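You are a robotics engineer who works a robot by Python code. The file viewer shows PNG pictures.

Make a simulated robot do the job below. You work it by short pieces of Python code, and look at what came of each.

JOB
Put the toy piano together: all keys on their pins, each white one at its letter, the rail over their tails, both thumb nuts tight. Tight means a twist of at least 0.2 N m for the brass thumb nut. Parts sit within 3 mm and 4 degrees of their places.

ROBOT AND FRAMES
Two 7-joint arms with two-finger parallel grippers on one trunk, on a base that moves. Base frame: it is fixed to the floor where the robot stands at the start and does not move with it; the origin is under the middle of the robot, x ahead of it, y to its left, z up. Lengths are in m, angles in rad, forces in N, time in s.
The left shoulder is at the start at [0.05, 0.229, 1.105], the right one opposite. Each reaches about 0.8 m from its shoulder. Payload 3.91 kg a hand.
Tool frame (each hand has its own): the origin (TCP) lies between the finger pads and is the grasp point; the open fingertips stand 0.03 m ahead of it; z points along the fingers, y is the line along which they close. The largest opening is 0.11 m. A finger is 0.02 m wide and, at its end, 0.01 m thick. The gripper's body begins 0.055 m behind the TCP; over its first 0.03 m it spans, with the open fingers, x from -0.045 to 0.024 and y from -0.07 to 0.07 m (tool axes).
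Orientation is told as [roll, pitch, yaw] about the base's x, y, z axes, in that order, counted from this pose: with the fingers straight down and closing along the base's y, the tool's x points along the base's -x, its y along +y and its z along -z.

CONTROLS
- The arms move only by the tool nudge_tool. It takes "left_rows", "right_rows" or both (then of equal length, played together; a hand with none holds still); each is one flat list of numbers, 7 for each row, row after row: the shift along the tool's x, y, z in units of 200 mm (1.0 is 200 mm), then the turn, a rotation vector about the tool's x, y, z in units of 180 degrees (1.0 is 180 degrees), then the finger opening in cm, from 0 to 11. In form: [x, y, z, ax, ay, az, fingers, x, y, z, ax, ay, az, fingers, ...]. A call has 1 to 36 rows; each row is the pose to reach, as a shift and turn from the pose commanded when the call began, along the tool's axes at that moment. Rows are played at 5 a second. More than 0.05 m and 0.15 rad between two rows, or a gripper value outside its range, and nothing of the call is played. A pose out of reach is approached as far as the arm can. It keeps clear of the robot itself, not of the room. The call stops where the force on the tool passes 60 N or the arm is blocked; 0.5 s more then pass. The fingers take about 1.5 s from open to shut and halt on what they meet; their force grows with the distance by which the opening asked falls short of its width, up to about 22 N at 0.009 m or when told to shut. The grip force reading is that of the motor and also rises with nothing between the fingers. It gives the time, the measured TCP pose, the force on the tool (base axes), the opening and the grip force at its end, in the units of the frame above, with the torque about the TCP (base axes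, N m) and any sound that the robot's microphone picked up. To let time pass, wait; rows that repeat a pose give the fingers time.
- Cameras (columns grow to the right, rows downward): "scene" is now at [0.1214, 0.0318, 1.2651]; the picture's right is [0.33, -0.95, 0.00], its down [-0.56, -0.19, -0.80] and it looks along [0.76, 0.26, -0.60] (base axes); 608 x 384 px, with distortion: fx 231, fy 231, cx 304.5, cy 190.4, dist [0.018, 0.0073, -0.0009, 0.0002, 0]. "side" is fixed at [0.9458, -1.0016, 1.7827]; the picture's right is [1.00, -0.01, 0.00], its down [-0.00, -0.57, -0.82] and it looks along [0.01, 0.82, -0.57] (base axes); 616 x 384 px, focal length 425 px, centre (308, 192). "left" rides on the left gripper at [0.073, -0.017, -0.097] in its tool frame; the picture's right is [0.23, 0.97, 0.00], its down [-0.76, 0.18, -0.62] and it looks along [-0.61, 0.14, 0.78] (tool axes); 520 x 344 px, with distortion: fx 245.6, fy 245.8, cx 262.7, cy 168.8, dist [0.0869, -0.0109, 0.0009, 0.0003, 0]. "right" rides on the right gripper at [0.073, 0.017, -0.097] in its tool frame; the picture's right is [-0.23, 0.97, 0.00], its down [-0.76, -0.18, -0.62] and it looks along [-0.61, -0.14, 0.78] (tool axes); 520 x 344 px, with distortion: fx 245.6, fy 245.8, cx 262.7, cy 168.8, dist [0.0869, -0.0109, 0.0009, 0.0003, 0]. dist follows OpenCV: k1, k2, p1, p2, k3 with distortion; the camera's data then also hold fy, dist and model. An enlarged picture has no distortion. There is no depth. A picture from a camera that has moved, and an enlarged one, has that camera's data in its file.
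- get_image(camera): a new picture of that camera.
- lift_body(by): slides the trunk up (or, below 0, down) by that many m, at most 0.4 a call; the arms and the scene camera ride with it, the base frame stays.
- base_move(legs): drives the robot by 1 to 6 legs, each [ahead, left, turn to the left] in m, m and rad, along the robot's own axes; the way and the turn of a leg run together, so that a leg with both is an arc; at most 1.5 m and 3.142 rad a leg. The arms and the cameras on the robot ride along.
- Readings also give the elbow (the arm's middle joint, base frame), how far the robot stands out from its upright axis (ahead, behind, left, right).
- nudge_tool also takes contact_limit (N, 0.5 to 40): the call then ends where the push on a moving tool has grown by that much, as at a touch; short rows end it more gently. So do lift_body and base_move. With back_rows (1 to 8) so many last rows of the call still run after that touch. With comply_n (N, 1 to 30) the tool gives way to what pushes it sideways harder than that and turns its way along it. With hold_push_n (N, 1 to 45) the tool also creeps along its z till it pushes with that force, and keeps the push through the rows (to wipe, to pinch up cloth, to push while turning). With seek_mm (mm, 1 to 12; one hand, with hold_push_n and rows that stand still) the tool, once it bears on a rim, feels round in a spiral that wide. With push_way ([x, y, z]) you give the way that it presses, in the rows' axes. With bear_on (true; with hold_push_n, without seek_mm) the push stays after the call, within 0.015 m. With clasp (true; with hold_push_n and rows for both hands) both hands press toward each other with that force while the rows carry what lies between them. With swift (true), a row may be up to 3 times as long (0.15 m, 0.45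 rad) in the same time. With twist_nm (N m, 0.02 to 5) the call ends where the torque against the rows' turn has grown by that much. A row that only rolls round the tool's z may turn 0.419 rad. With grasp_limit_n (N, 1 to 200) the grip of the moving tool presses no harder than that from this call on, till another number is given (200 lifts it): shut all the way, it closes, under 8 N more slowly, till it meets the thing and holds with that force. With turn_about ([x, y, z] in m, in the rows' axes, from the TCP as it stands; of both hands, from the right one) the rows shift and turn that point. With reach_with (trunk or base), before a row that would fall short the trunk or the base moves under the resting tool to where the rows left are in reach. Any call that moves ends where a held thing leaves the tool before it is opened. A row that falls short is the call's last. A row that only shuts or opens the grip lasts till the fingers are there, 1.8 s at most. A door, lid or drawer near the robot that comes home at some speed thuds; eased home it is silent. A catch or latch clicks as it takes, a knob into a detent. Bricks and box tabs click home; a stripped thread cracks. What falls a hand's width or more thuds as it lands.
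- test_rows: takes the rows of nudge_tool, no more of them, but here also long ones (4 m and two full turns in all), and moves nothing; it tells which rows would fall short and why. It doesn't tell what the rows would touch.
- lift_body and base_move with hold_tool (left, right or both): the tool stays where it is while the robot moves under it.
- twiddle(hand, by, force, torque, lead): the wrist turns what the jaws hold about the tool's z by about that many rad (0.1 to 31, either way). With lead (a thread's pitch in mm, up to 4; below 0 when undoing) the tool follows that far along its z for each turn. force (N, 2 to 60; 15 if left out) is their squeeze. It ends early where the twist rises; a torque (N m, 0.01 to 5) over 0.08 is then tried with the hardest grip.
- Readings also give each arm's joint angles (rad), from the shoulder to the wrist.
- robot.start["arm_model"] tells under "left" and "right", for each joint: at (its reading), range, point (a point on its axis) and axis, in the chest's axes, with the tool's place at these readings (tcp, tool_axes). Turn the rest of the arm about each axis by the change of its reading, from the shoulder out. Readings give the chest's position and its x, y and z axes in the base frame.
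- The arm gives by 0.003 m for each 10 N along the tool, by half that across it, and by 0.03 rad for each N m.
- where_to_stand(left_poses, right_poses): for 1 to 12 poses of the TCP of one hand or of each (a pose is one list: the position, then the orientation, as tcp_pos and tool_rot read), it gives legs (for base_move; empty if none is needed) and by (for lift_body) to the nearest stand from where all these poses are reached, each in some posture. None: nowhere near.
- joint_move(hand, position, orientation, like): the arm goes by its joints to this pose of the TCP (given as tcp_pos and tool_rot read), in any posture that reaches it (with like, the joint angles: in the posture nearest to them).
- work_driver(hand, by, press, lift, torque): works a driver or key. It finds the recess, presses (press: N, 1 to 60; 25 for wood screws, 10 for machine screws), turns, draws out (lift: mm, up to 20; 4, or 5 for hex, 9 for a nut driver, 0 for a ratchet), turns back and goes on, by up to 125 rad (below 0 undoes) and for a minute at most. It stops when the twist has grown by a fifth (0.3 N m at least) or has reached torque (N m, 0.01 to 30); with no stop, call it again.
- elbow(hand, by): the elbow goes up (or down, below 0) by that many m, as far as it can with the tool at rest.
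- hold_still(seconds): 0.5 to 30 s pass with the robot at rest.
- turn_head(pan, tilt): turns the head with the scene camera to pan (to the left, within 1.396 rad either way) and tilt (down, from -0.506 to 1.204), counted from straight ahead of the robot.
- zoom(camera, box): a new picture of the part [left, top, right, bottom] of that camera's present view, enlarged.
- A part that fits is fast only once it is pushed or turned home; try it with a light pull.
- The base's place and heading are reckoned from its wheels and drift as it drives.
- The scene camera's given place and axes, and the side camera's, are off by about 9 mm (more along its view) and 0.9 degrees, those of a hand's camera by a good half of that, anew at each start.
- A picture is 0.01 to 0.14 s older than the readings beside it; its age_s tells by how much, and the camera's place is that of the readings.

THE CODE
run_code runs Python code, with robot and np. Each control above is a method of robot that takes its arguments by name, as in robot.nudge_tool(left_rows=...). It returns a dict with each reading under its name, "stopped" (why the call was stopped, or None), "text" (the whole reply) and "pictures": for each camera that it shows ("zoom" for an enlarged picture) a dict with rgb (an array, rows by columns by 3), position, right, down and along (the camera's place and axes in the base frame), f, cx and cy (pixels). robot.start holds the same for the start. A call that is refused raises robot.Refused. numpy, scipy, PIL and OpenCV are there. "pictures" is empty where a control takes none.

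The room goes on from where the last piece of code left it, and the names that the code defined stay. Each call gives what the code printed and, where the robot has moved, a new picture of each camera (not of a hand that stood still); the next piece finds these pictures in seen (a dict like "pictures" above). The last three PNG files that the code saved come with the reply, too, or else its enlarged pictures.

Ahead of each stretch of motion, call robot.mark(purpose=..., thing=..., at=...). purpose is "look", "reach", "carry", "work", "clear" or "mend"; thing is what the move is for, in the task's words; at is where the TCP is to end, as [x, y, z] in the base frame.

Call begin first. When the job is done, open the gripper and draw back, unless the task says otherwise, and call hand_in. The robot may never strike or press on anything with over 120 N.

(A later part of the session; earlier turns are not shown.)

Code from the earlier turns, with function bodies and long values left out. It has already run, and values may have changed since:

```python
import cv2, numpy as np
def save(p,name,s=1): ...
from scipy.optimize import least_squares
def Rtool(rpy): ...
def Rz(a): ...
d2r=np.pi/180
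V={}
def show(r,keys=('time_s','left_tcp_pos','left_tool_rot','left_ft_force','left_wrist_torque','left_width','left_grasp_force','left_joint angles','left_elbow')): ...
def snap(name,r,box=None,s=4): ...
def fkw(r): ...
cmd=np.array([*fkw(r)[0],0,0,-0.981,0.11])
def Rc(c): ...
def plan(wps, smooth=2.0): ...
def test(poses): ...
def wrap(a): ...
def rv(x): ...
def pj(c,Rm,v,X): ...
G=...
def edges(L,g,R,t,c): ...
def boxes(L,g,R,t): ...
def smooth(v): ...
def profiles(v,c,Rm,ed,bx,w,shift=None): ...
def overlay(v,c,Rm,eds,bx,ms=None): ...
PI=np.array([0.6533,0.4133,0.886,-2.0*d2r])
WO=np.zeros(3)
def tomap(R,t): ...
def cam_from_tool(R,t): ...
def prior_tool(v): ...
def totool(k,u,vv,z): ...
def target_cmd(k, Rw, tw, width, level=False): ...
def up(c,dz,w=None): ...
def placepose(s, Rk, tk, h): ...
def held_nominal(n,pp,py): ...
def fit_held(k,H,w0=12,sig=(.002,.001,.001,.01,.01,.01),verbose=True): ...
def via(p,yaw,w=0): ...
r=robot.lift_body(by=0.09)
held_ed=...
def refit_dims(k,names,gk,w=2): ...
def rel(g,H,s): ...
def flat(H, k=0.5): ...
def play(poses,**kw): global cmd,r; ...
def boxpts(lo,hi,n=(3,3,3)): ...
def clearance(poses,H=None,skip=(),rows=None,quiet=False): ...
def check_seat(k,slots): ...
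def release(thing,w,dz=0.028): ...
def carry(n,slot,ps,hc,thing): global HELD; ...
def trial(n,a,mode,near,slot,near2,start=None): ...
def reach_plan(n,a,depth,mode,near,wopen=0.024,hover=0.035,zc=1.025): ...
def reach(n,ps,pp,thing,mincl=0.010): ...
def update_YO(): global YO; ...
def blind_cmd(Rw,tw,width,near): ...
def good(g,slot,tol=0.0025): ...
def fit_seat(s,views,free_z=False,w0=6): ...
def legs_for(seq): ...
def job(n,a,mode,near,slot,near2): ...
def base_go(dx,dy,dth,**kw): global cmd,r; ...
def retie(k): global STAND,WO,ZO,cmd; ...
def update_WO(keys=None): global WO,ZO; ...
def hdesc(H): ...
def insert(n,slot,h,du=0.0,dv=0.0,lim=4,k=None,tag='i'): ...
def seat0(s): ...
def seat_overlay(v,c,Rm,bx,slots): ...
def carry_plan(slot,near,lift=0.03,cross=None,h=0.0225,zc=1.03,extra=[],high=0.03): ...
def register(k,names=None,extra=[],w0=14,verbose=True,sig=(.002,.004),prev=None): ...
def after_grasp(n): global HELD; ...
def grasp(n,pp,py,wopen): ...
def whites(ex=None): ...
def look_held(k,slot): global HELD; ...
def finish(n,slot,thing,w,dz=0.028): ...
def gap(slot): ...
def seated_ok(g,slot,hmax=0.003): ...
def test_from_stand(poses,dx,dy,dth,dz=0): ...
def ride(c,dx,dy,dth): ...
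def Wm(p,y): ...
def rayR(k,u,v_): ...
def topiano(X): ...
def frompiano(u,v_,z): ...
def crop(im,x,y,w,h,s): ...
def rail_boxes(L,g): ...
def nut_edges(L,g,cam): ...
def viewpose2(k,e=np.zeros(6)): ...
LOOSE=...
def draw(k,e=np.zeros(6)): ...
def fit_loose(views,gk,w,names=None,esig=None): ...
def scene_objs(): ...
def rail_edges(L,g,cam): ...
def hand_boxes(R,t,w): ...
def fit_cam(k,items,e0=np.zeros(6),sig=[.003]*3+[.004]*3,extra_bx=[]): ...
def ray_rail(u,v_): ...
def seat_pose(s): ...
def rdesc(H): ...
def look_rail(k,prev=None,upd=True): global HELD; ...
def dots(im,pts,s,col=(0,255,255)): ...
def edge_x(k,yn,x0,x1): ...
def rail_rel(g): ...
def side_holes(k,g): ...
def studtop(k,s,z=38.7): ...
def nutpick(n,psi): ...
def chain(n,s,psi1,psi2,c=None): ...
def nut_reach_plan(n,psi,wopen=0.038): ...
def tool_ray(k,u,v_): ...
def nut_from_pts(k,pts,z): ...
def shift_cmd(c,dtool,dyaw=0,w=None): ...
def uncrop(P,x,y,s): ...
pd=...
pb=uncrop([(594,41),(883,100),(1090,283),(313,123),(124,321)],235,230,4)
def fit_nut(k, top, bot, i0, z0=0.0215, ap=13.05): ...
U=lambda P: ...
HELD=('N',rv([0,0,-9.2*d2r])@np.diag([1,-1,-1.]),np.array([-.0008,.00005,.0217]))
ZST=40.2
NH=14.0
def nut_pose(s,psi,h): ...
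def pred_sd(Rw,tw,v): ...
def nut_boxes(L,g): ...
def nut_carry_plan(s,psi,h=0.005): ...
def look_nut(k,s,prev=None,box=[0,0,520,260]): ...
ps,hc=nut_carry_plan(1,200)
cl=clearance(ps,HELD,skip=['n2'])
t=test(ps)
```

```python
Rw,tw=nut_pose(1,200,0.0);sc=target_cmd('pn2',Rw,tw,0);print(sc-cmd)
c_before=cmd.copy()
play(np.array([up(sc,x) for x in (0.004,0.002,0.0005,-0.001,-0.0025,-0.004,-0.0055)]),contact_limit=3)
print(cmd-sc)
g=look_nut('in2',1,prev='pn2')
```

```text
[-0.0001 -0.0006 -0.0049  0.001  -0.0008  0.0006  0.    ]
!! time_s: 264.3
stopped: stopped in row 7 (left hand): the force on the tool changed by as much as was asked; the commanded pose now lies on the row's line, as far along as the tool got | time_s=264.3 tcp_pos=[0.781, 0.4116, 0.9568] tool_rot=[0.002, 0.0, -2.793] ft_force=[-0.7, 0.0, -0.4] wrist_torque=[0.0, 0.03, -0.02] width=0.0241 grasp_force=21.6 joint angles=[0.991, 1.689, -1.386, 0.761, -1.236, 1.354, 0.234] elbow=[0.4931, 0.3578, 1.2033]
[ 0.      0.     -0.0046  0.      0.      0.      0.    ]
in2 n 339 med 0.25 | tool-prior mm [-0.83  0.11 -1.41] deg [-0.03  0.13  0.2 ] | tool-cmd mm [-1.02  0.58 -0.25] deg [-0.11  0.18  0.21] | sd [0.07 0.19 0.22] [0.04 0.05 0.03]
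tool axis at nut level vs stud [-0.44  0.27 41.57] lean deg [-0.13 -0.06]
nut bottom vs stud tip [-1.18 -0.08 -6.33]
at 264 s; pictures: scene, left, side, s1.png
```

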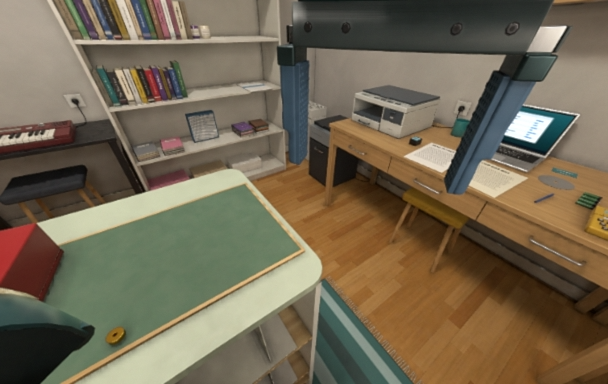

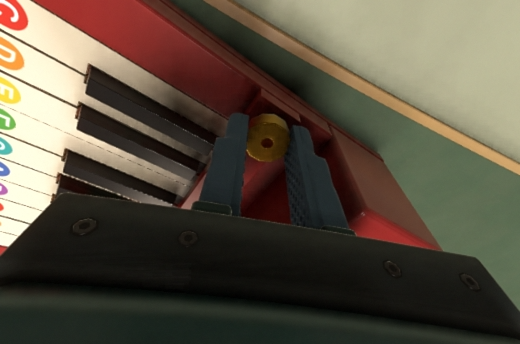

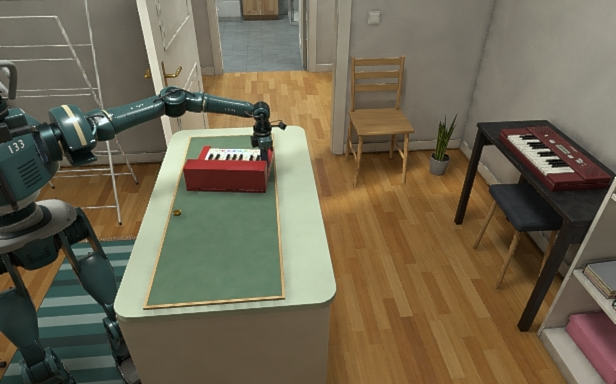

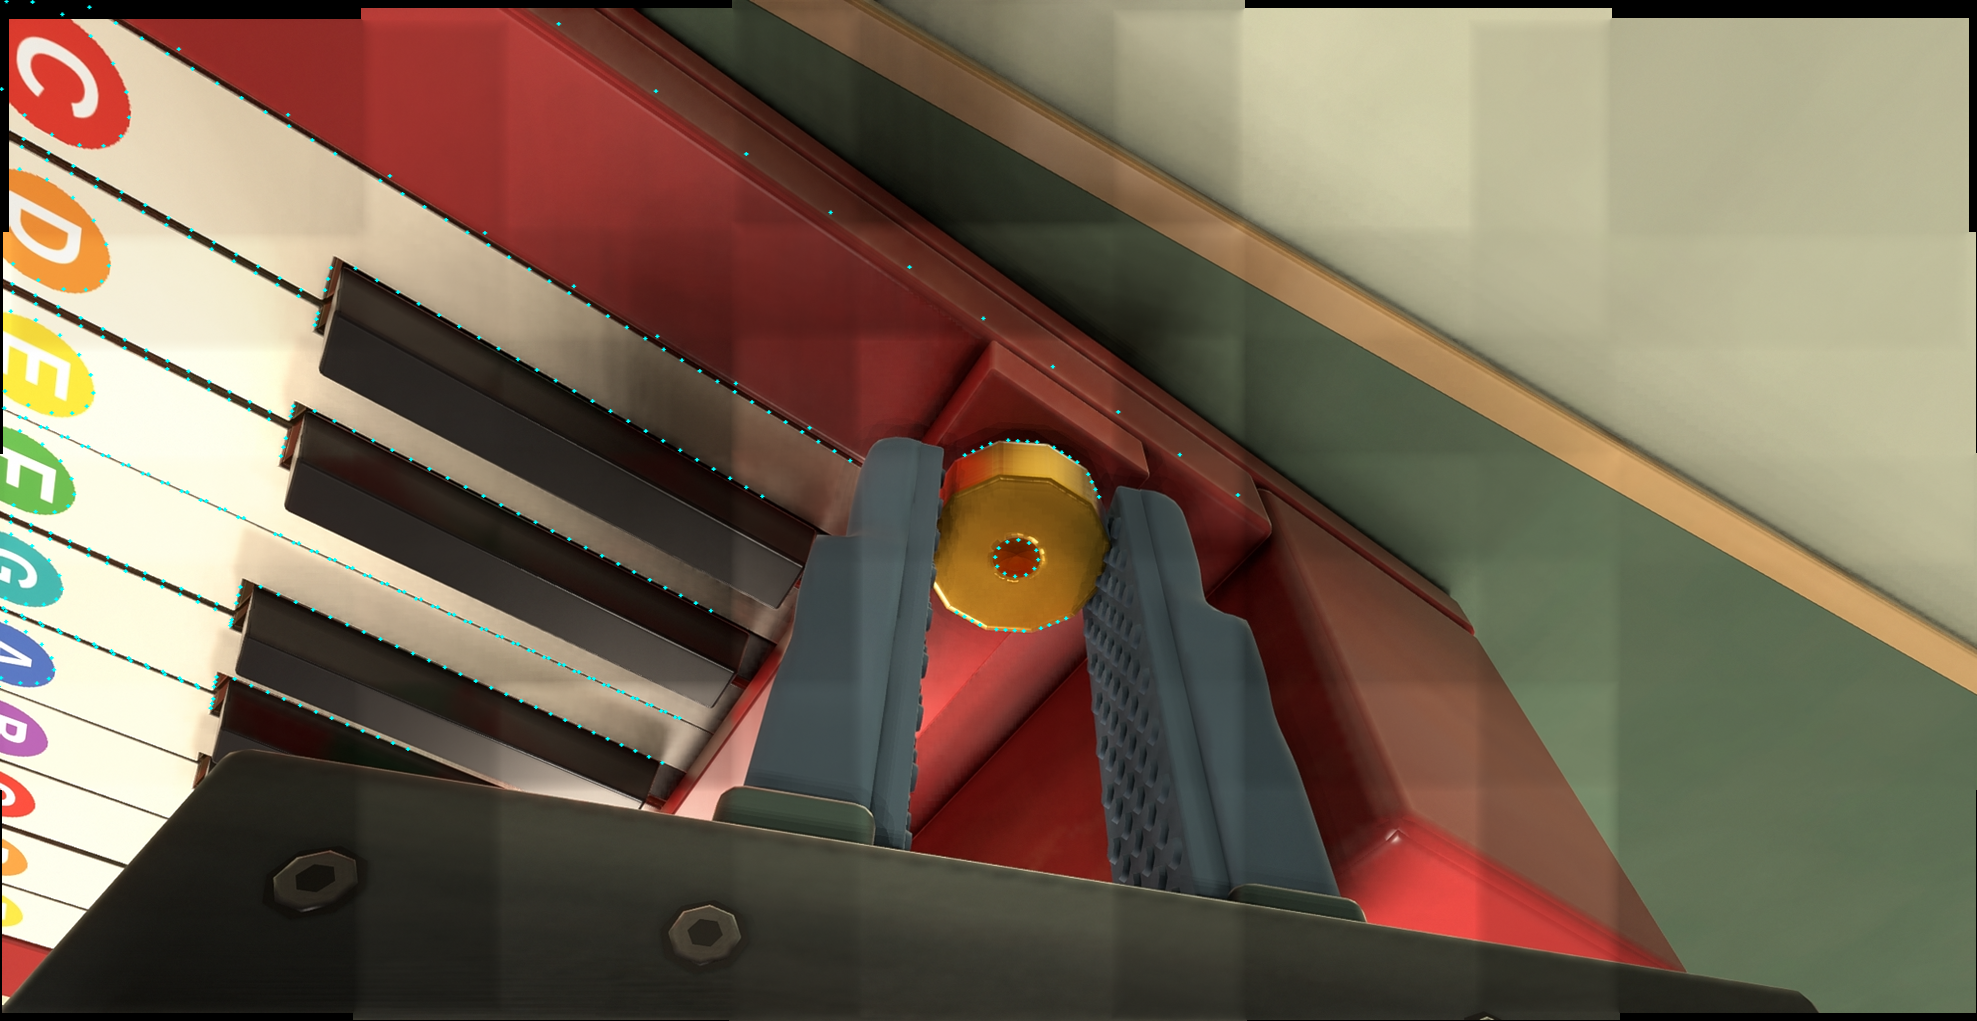

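```python
for k in ('pn2','in2'):
    v=V[k];print(k,'cmd',v['cmd'][:3],'read',v['r']['left_tcp_pos'],'fk',fkw(v['r'])[0],'prior',prior_tool(v)[1],'base',v['r']['robot x, y, heading'],v['r']['chest position'])
v=snap('jn2',r,[200,70,340,190],6)
save(np.hstack([crop(V['gn2']['rgb'],245,230,310,315,3),crop(v['rgb'],245,230,310,315,3)]),'s1.png')
for sg in ((.002,.004),(.0005,.002)):
    for k in ('pn2','in2'):
        g=register(k,names=whites(),extra=[HELD],sig=sg,w0=10);print('   ',np.round(topiano(g['t']+g['R']@(HELD[2]+[0,0,NH/1000]))-[133.45,0,ZST],2))
print(r['text'])
```

```text
pn2 cmd [0.783  0.412  0.9656] read [0.7836, 0.4135, 0.9664] fk [0.7835 0.4119 0.9666] prior [0.7832 0.4122 0.9673] base [0.0627, 0.03, -0.844] [0.0639, 0.0294, 1.1916]
in2 cmd [0.7829 0.4114 0.9562] read [0.781, 0.4116, 0.9568] fk [0.7825 0.4103 0.9556] prior [0.782  0.4115 0.9563] base [0.0627, 0.03, -0.844] [0.0637, 0.0294, 1.1916]
pn2 n 433 med 0.3 | tool-prior mm [-0.13  0.32 -0.11] deg [-0.    0.07  0.42] | tool-cmd mm [0.07 0.6  1.52] deg [-0.06  0.05  0.25] | sd [0.06 0.17 0.18] [0.03 0.04 0.02]
    [0.03 0.56 4.89]
in2 n 334 med 0.24 | tool-prior mm [-0.05  0.43 -0.33] deg [0.   0.12 0.43] | tool-cmd mm [-1.03  0.58 -0.26] deg [-0.11  0.18  0.21] | sd [0.07 0.19 0.22] [0.04 0.05 0.03]
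    [-1.18 -0.08 -6.33]
pn2 n 434 med 0.3 | tool-prior mm [-0.15  0.21 -0.02] deg [0.03 0.03 0.39] | tool-cmd mm [0.06 0.48 1.61] deg [-0.02  0.01  0.22] | sd [0.06 0.15 0.16] [0.03 0.04 0.02]
    [0.04 0.47 4.97]
in2 n 340 med 0.27 | tool-prior mm [-0.05  0.26 -0.14] deg [0.05 0.04 0.38] | tool-cmd mm [-1.03  0.41 -0.07] deg [-0.06  0.1   0.16] | sd [0.06 0.16 0.19] [0.03 0.05 0.02]
    [-1.13 -0.22 -6.15]
time_s: 264.3
left_tcp_pos: [0.781, 0.4116, 0.9568]
left_tool_rot: [0.002, 0.0, -2.793]
left_ft_force: [-0.7, 0.0, -0.4]
left_wrist_torque: [0.0, 0.03, -0.02]
left_width: 0.0241
left_grasp_force: 21.6
left_joint angles: [0.991, 1.689, -1.386, 0.761, -1.236, 1.354, 0.234]
left_elbow: [0.4931, 0.3578, 1.2033]
right_tcp_pos: [0.2793, -0.1616, 1.2891]
right_tool_rot: [0.0, -0.001, -0.846]
right_ft_force: [-0.5, 0.8, -0.3]
right_wrist_torque: [0.01, 0.04, -0.02]
right_width: 0.1099
right_grasp_force: 0.1
right_joint angles: [2.039, 0.061, -1.087, 1.593, -1.037, 2.014, -1.368]
right_elbow: [0.1053, -0.3678, 1.3408]
left joints allow a turn about the tool's z of: [3.142, -2.793]
trunk travel left (down, up): [-0.412, 0.091]
robot x, y, heading: [0.0627, 0.03, -0.844]
stands out: [0.388, 0.295, 0.89, 0.295]
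chest position: [0.0637, 0.0294, 1.1916]
chest axes: [[0.6631, -0.7486, 0.0001], [0.7486, 0.6631, 0.0], [-0.0001, 0.0001, 1.0]]
head pan, tilt: [0.332, 0.639]
stopped in row 7 (left hand): the force on the tool changed by as much as was asked; the commanded pose now lies on the row's line, as far along as the tool got
at 264 s; pictures: s1.png
```

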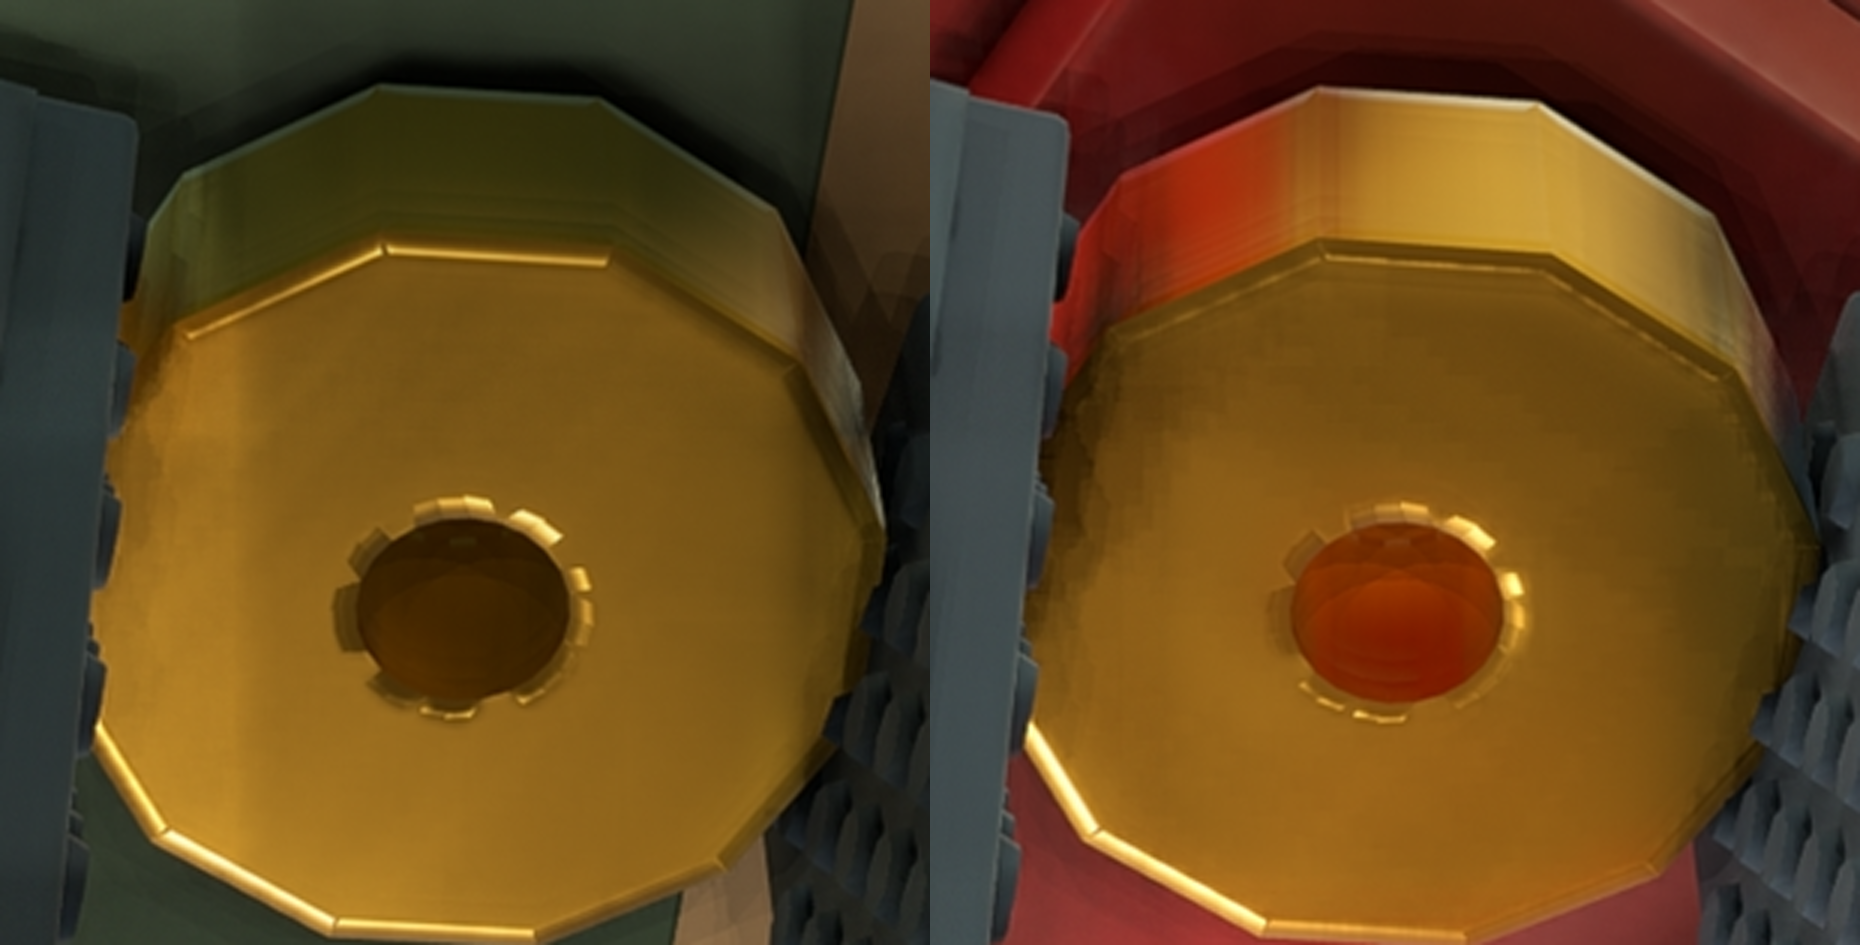

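```python
def resync(yaw=None,w=None):
    global cmd
    t=(np.array(r['left_tcp_pos'])+fkw(r)[0])/2;cmd=cmd.copy();cmd[2]=t[2]-0.0012
    if yaw is None:
        y=r['left_tool_rot'][2];yaw=cmd[5]+wrap(y-cmd[5])
    cmd[5]=yaw
    if w is not None: cmd[6]=w
def first_turn(total,dshift,push=3.5):
    global r,cmd
    d=Rc(cmd).T@(Rz(PI[3]-WO[2])@np.array(dshift))/0.2
    an=np.r_[0.05,np.linspace(0.25,total-0.12,int(np.ceil((total-.37)/0.33))+1),total]
    rows=[x for a in an for x in (float(d[0]),float(d[1]),0.,0.,0.,float(a/np.pi),0.)]
    ta=[float(HELD[2][0]),float(HELD[2][1]),0.]
    r=robot.nudge_tool(left_rows=rows,hold_push_n=push,turn_about=ta,twist_nm=0.15)
    P0=cmd[:3]+Rc(cmd)@(np.array(ta)+d*0.2*[1,1,0]);cmd=cmd.copy();cmd[5]-=total
    resync(cmd[5] if r['stopped'] is None else None);cmd[:2]=(P0-Rc(cmd)@np.array(ta))[:2]
    show(r);print(r['text'].split('\n')[-1])
robot.mark(purpose='work',thing='thumb nut',at=[float(x) for x in r['left_tcp_pos']])
first_turn(3.0,[0.0007,0.0001,0])
g=look_nut('tn2',1)
```

```text
stopped: None | time_s=266.9 tcp_pos=[0.7808, 0.4116, 0.9563] tool_rot=[-0.002, -0.008, 0.493] ft_force=[2.2, 2.7, 1.2] wrist_torque=[0.0, -0.01, 0.02] width=0.0241 grasp_force=21.8 joint angles=[0.935, 1.702, -1.358, 0.78, -1.211, 1.33, -2.758] elbow=[0.4923, 0.3599, 1.208]
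head pan, tilt: [0.332, 0.639]
tn2 n 391 med 0.39 | tool-prior mm [ 0.45  0.65 -1.3 ] deg [-0.1   0.75  0.74] | tool-cmd mm [0.16 1.27 0.33] deg [-0.08  0.25  0.68] | sd [0.16 0.06 0.07] [0.02 0.06 0.01]
tool axis at nut level vs stud [-0.01  0.33 40.57] lean deg [-0.2  -0.03]
nut bottom vs stud tip [ 0.63  0.78 -7.33]
at 267 s; pictures: scene, left, side, s1.png
```

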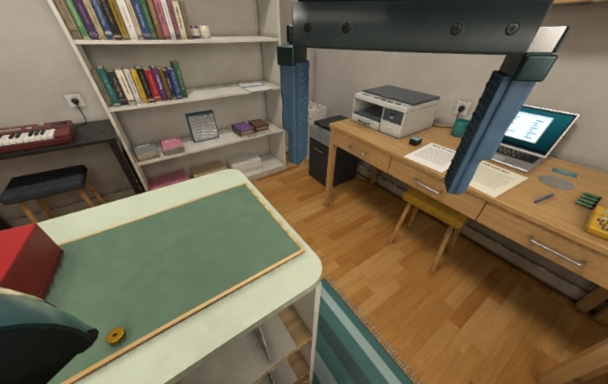

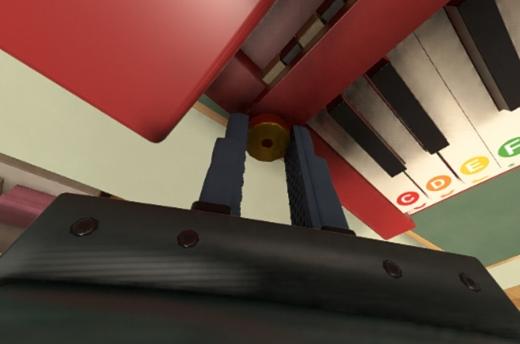

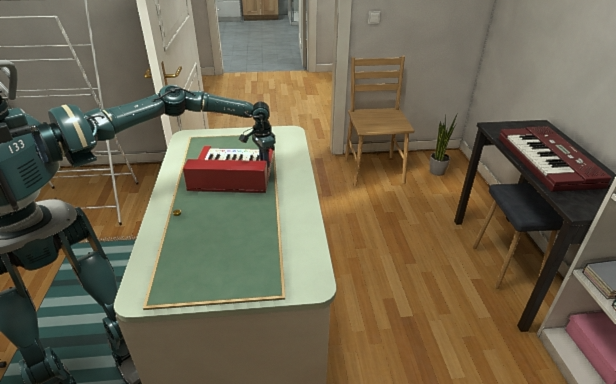

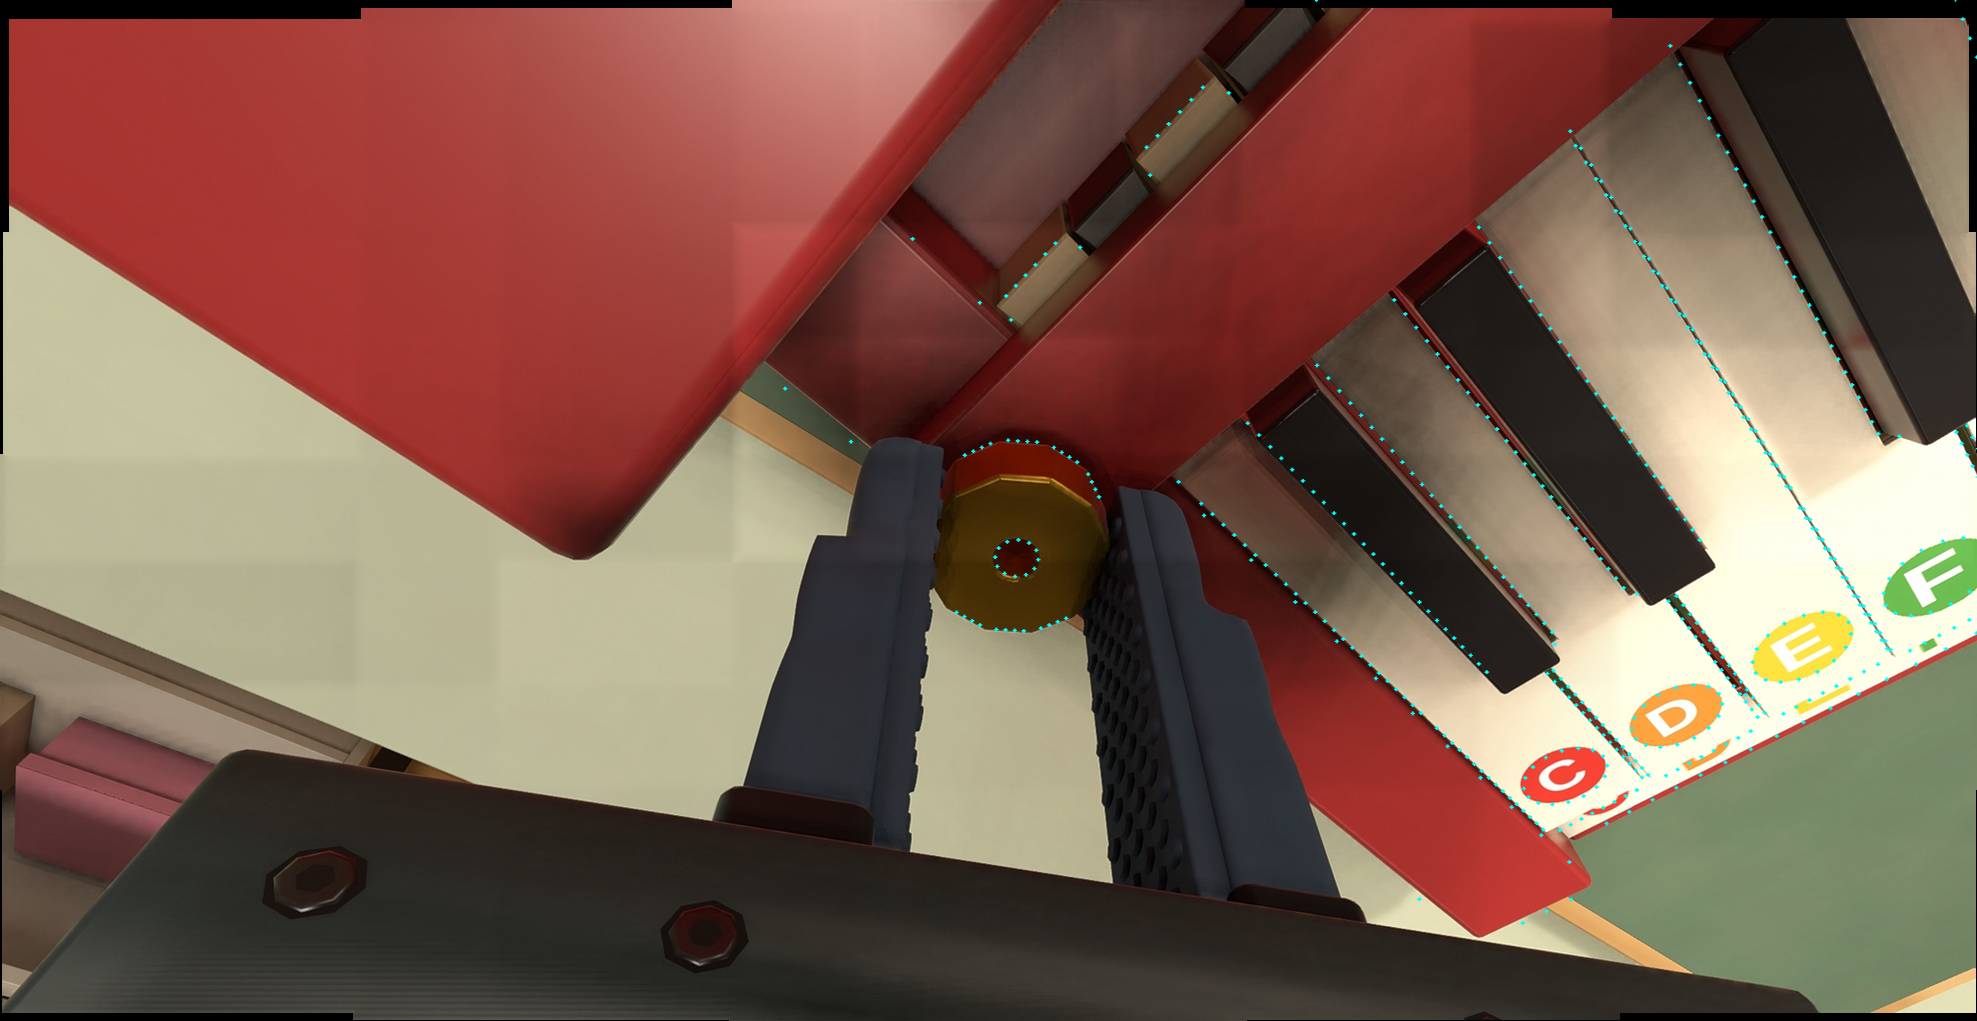

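```python
c=cmd.copy();c[:2]+=[0.00055,0.00045];c[6]=0
play(np.array([c]))
r=robot.twiddle(hand='left',by=31,force=15,torque=0.3,lead=1.0)
print(r['text'])
```

```text
stopped: None | time_s=267.5 tcp_pos=[0.7808, 0.4116, 0.9563] tool_rot=[-0.004, -0.01, 0.494] ft_force=[-0.6, 1.0, 4.1] wrist_torque=[0.0, 0.05, -0.03] width=0.0241 grasp_force=22.4 joint angles=[0.935, 1.696, -1.356, 0.77, -1.211, 1.332, -2.763] elbow=[0.4909, 0.3582, 1.2073]
time_s: 332.5
left_tcp_pos: [0.783, 0.4121, 0.9524]
left_tool_rot: [-0.01, -0.002, 0.661]
left_ft_force: [-0.1, 0.2, 0.5]
left_mean force: [-0.01, -0.19, -0.12]
left_wrist_torque: [-0.04, -0.03, -0.01]
left_width: 0.0384
left_grasp_force: 0.0
left_joint angles: [0.328, 1.728, -0.998, 0.766, -0.953, 1.243, -2.646]
left_elbow: [0.4974, 0.3478, 1.2274]
right_tcp_pos: [0.2787, -0.1617, 1.2882]
right_tool_rot: [0.0, -0.001, -0.846]
right_ft_force: [0.0, 0.4, 0.1]
right_mean force: [-0.11, 0.06, 0.03]
right_wrist_torque: [0.02, 0.01, -0.02]
right_width: 0.1099
right_grasp_force: 0.0
right_joint angles: [2.039, 0.061, -1.087, 1.593, -1.037, 2.014, -1.37]
right_elbow: [0.1053, -0.3678, 1.3408]
trunk travel left (down, up): [-0.412, 0.091]
robot x, y, heading: [0.0627, 0.03, -0.844]
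stands out: [0.388, 0.295, 0.838, 0.295]
chest position: [0.0637, 0.0302, 1.1925]
chest axes: [[0.663, -0.7486, 0.0], [0.7486, 0.663, 0.0], [0.0, 0.0, 1.0]]
head pan, tilt: [0.332, 0.639]
fingers rolled: 18.675
strokes: 7
at 333 s; pictures: scene, left, side
```

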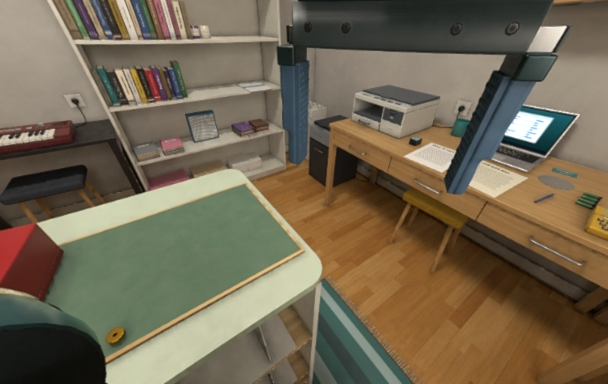

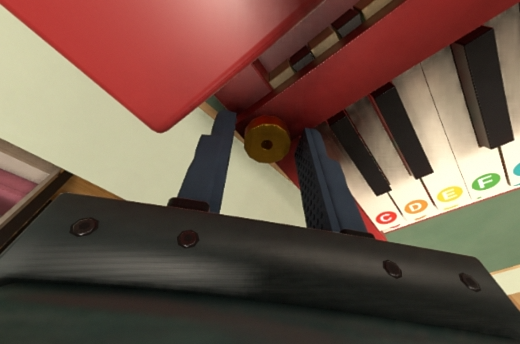

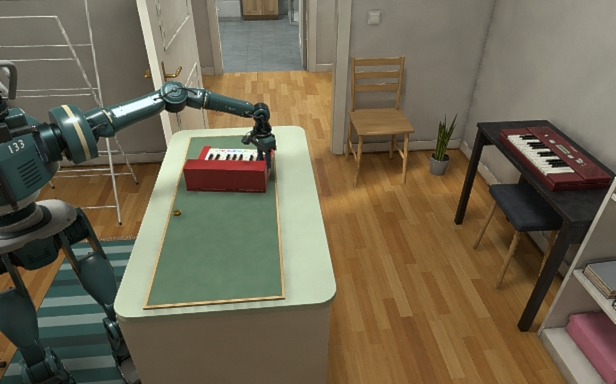

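```python
print(r['stopped'],[k for k in r if 'left' not in k and 'right' not in k])
def resync_all(w):
    global cmd
    t=(np.array(r['left_tcp_pos'])+fkw(r)[0])/2;y=r['left_tool_rot'][2]
    cmd=np.array([t[0],t[1],t[2]-0.0012,cmd[3],cmd[4],cmd[5]+wrap(y-cmd[5]),w])
print(cmd);resync_all(r['left_width']);print(cmd)
HN2=HELD;HELD=None
g=look_nut('un2',1)
v=snap('vn2',r,[200,70,340,190],6);save(np.hstack([crop(V['jn2']['rgb'],245,230,330,345,3),crop(v['rgb'],245,230,330,345,3)]),'s2.png')
```

```text
None ['stopped', 'text', 'time_s', 'robot x, y, heading', 'stands out', 'chest position', 'chest axes', 'head pan, tilt', 'fingers rolled', 'strokes', 'pictures']
[ 0.7828  0.4112  0.9546  0.001  -0.0008  0.4946  0.    ]
[ 0.7827  0.4117  0.951   0.001  -0.0008  0.661   0.0384]
un2 n 399 med 0.39 | tool-prior mm [-1.09 -0.73 -1.14] deg [0.08 0.22 0.42] | tool-cmd mm [-1.19  0.13  0.47] deg [-0.33 -0.19  0.44] | sd [0.1  0.04 0.08] [0.02 0.04 0.01]
tool axis at nut level vs stud [-0.69  0.01 37.07] lean deg [ 0.25 -0.26]
at 333 s; pictures: s1.png, s2.png
```

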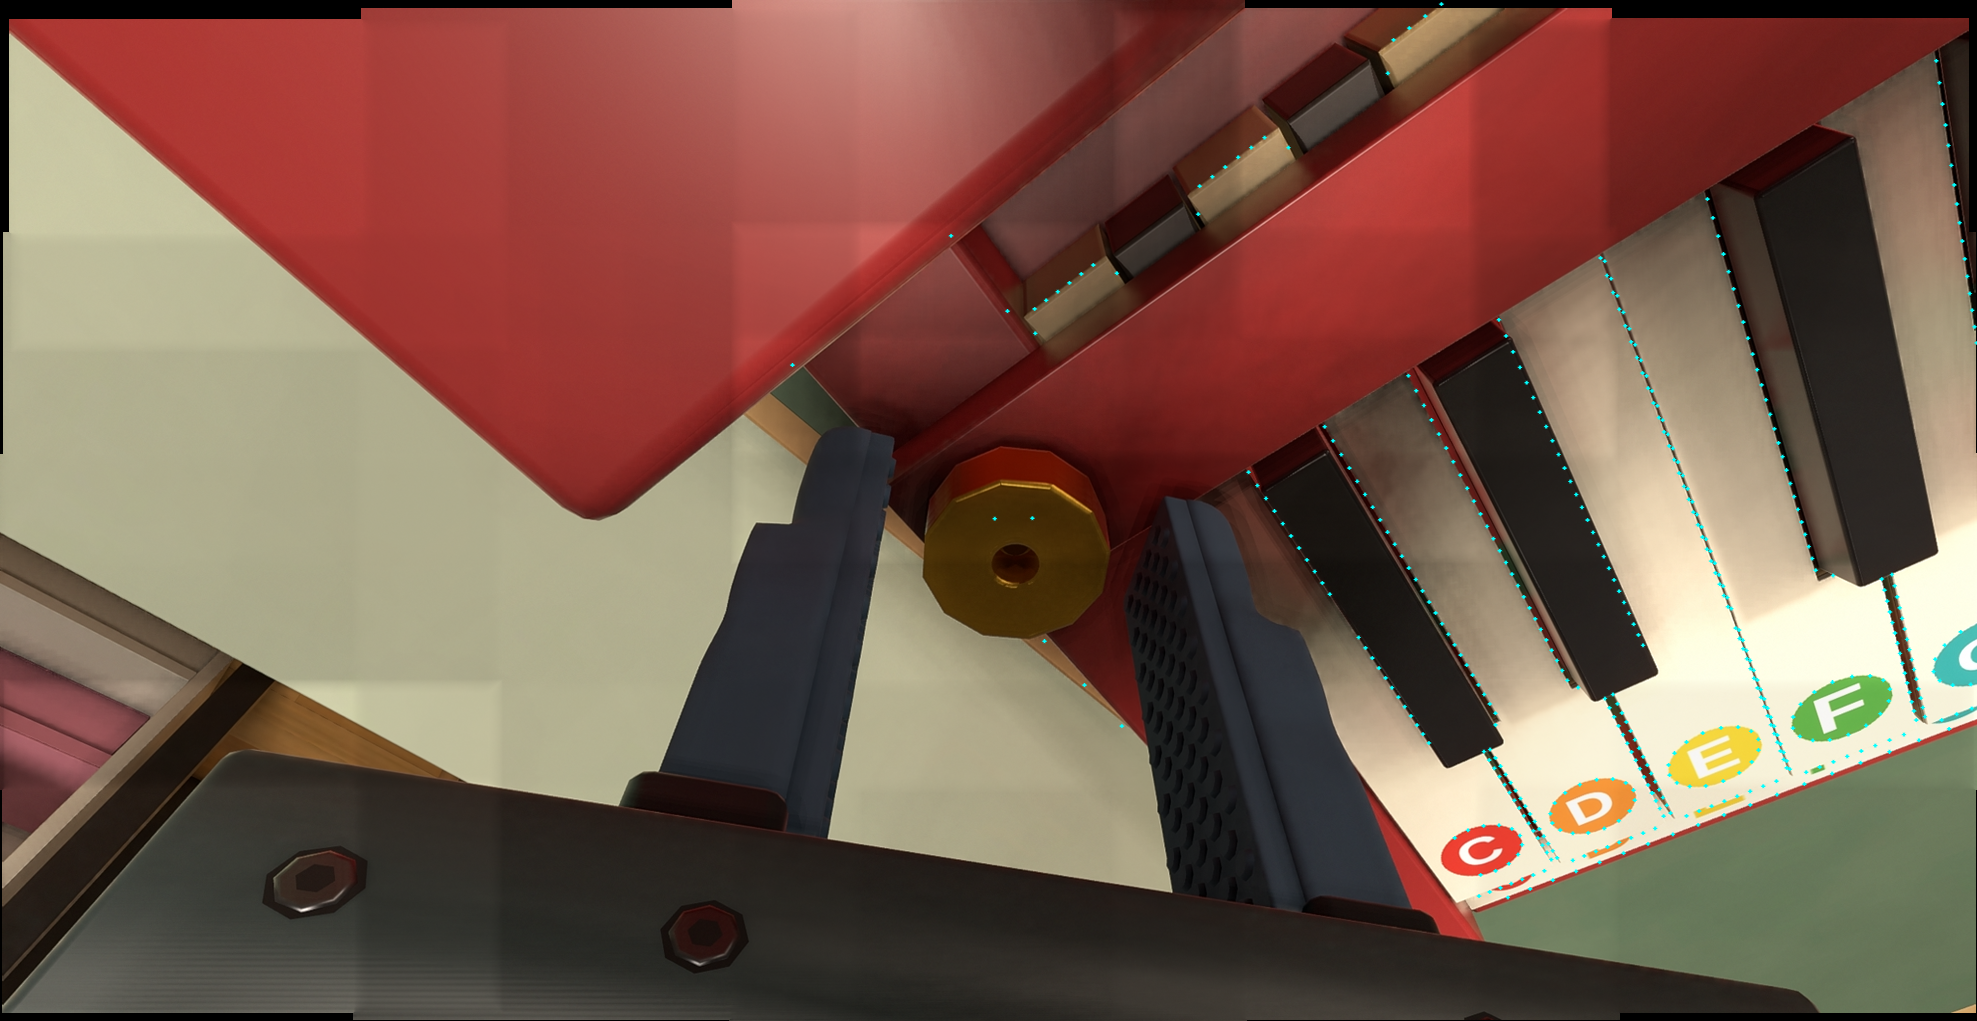

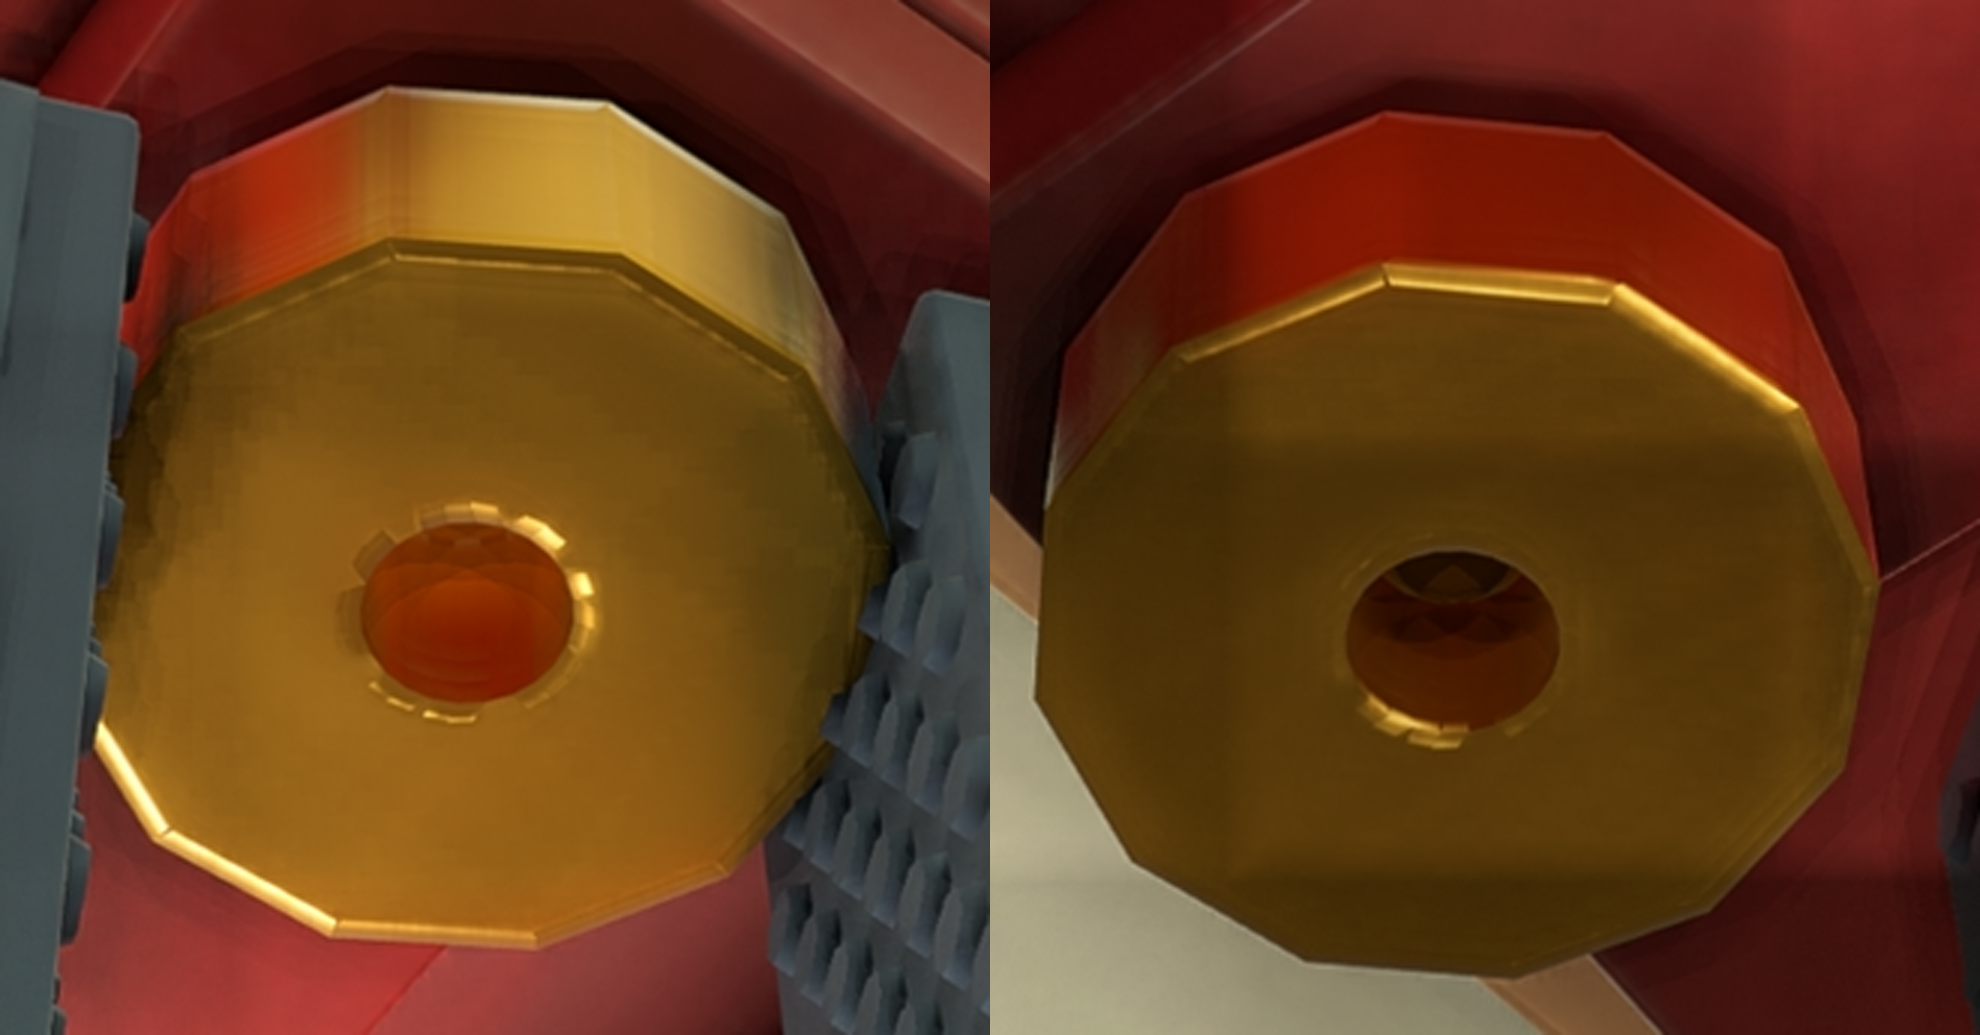

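```python
r=robot.twiddle(hand='left',by=16,force=15,torque=0.3,lead=1.0)
print('\n'.join(l for l in r['text'].split('\n') if not l.startswith('right')))
```

```text
time_s: 365.1
left_tcp_pos: [0.7833, 0.4123, 0.9523]
left_tool_rot: [-0.002, 0.001, 1.581]
left_ft_force: [0.5, -0.5, -0.8]
left_mean force: [-0.07, -0.14, 0.12]
left_wrist_torque: [0.01, 0.0, 0.03]
left_width: 0.0383
left_grasp_force: 0.0
left_joint angles: [0.197, 1.738, -0.923, 0.759, -0.901, 1.23, -1.74]
left_elbow: [0.4995, 0.347, 1.2305]
trunk travel left (down, up): [-0.412, 0.091]
robot x, y, heading: [0.0627, 0.03, -0.844]
stands out: [0.388, 0.295, 0.849, 0.295]
chest position: [0.0637, 0.0302, 1.1925]
chest axes: [[0.663, -0.7486, 0.0], [0.7486, 0.663, 0.0], [0.0, 0.0, 1.0]]
head pan, tilt: [0.332, 0.639]
fingers rolled: 5.253
strokes: 4
stopped: the twist at the wrist rose to the torque asked for
at 365 s; pictures: scene, left, side
```

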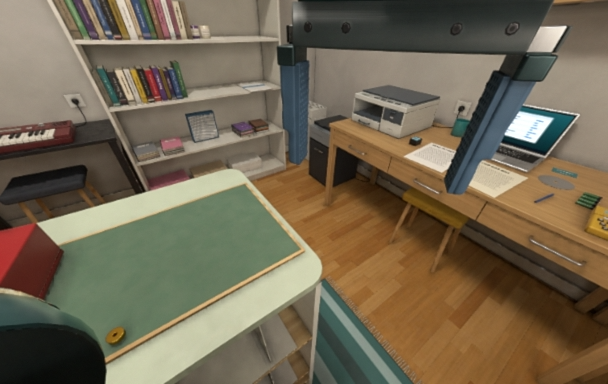

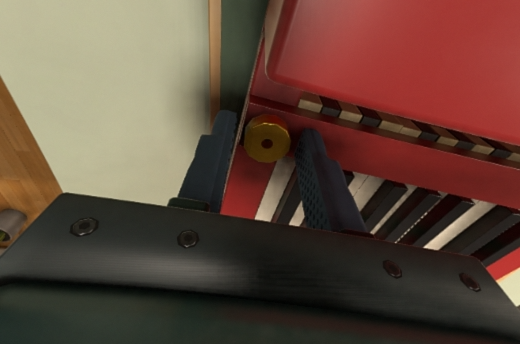

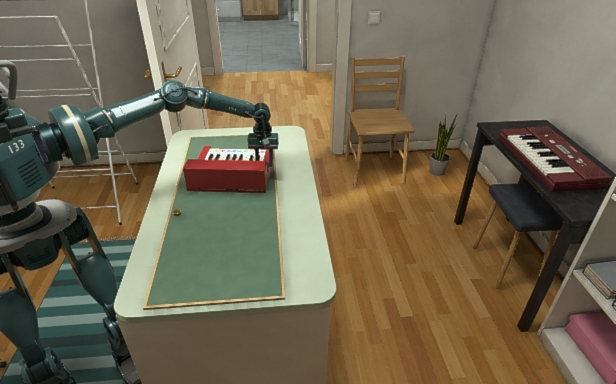

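```python
resync_all(r['left_width'])
g=look_nut('wn2',1)
v=snap('xn2',r,[200,70,340,190],6);save(crop(v['rgb'],245,230,330,345,3),'s2.png')
```

```text
wn2 n 184 med 0.18 | tool-prior mm [-1.42  0.03 -1.04] deg [0.06 0.12 0.42] | tool-cmd mm [-1.35 -0.45  0.16] deg [0.03 0.   0.38] | sd [0.09 0.14 0.13] [0.04 0.04 0.02]
tool axis at nut level vs stud [-0.63  0.23 36.93] lean deg [0.04 0.09]
at 365 s; pictures: s1.png, s2.png
```

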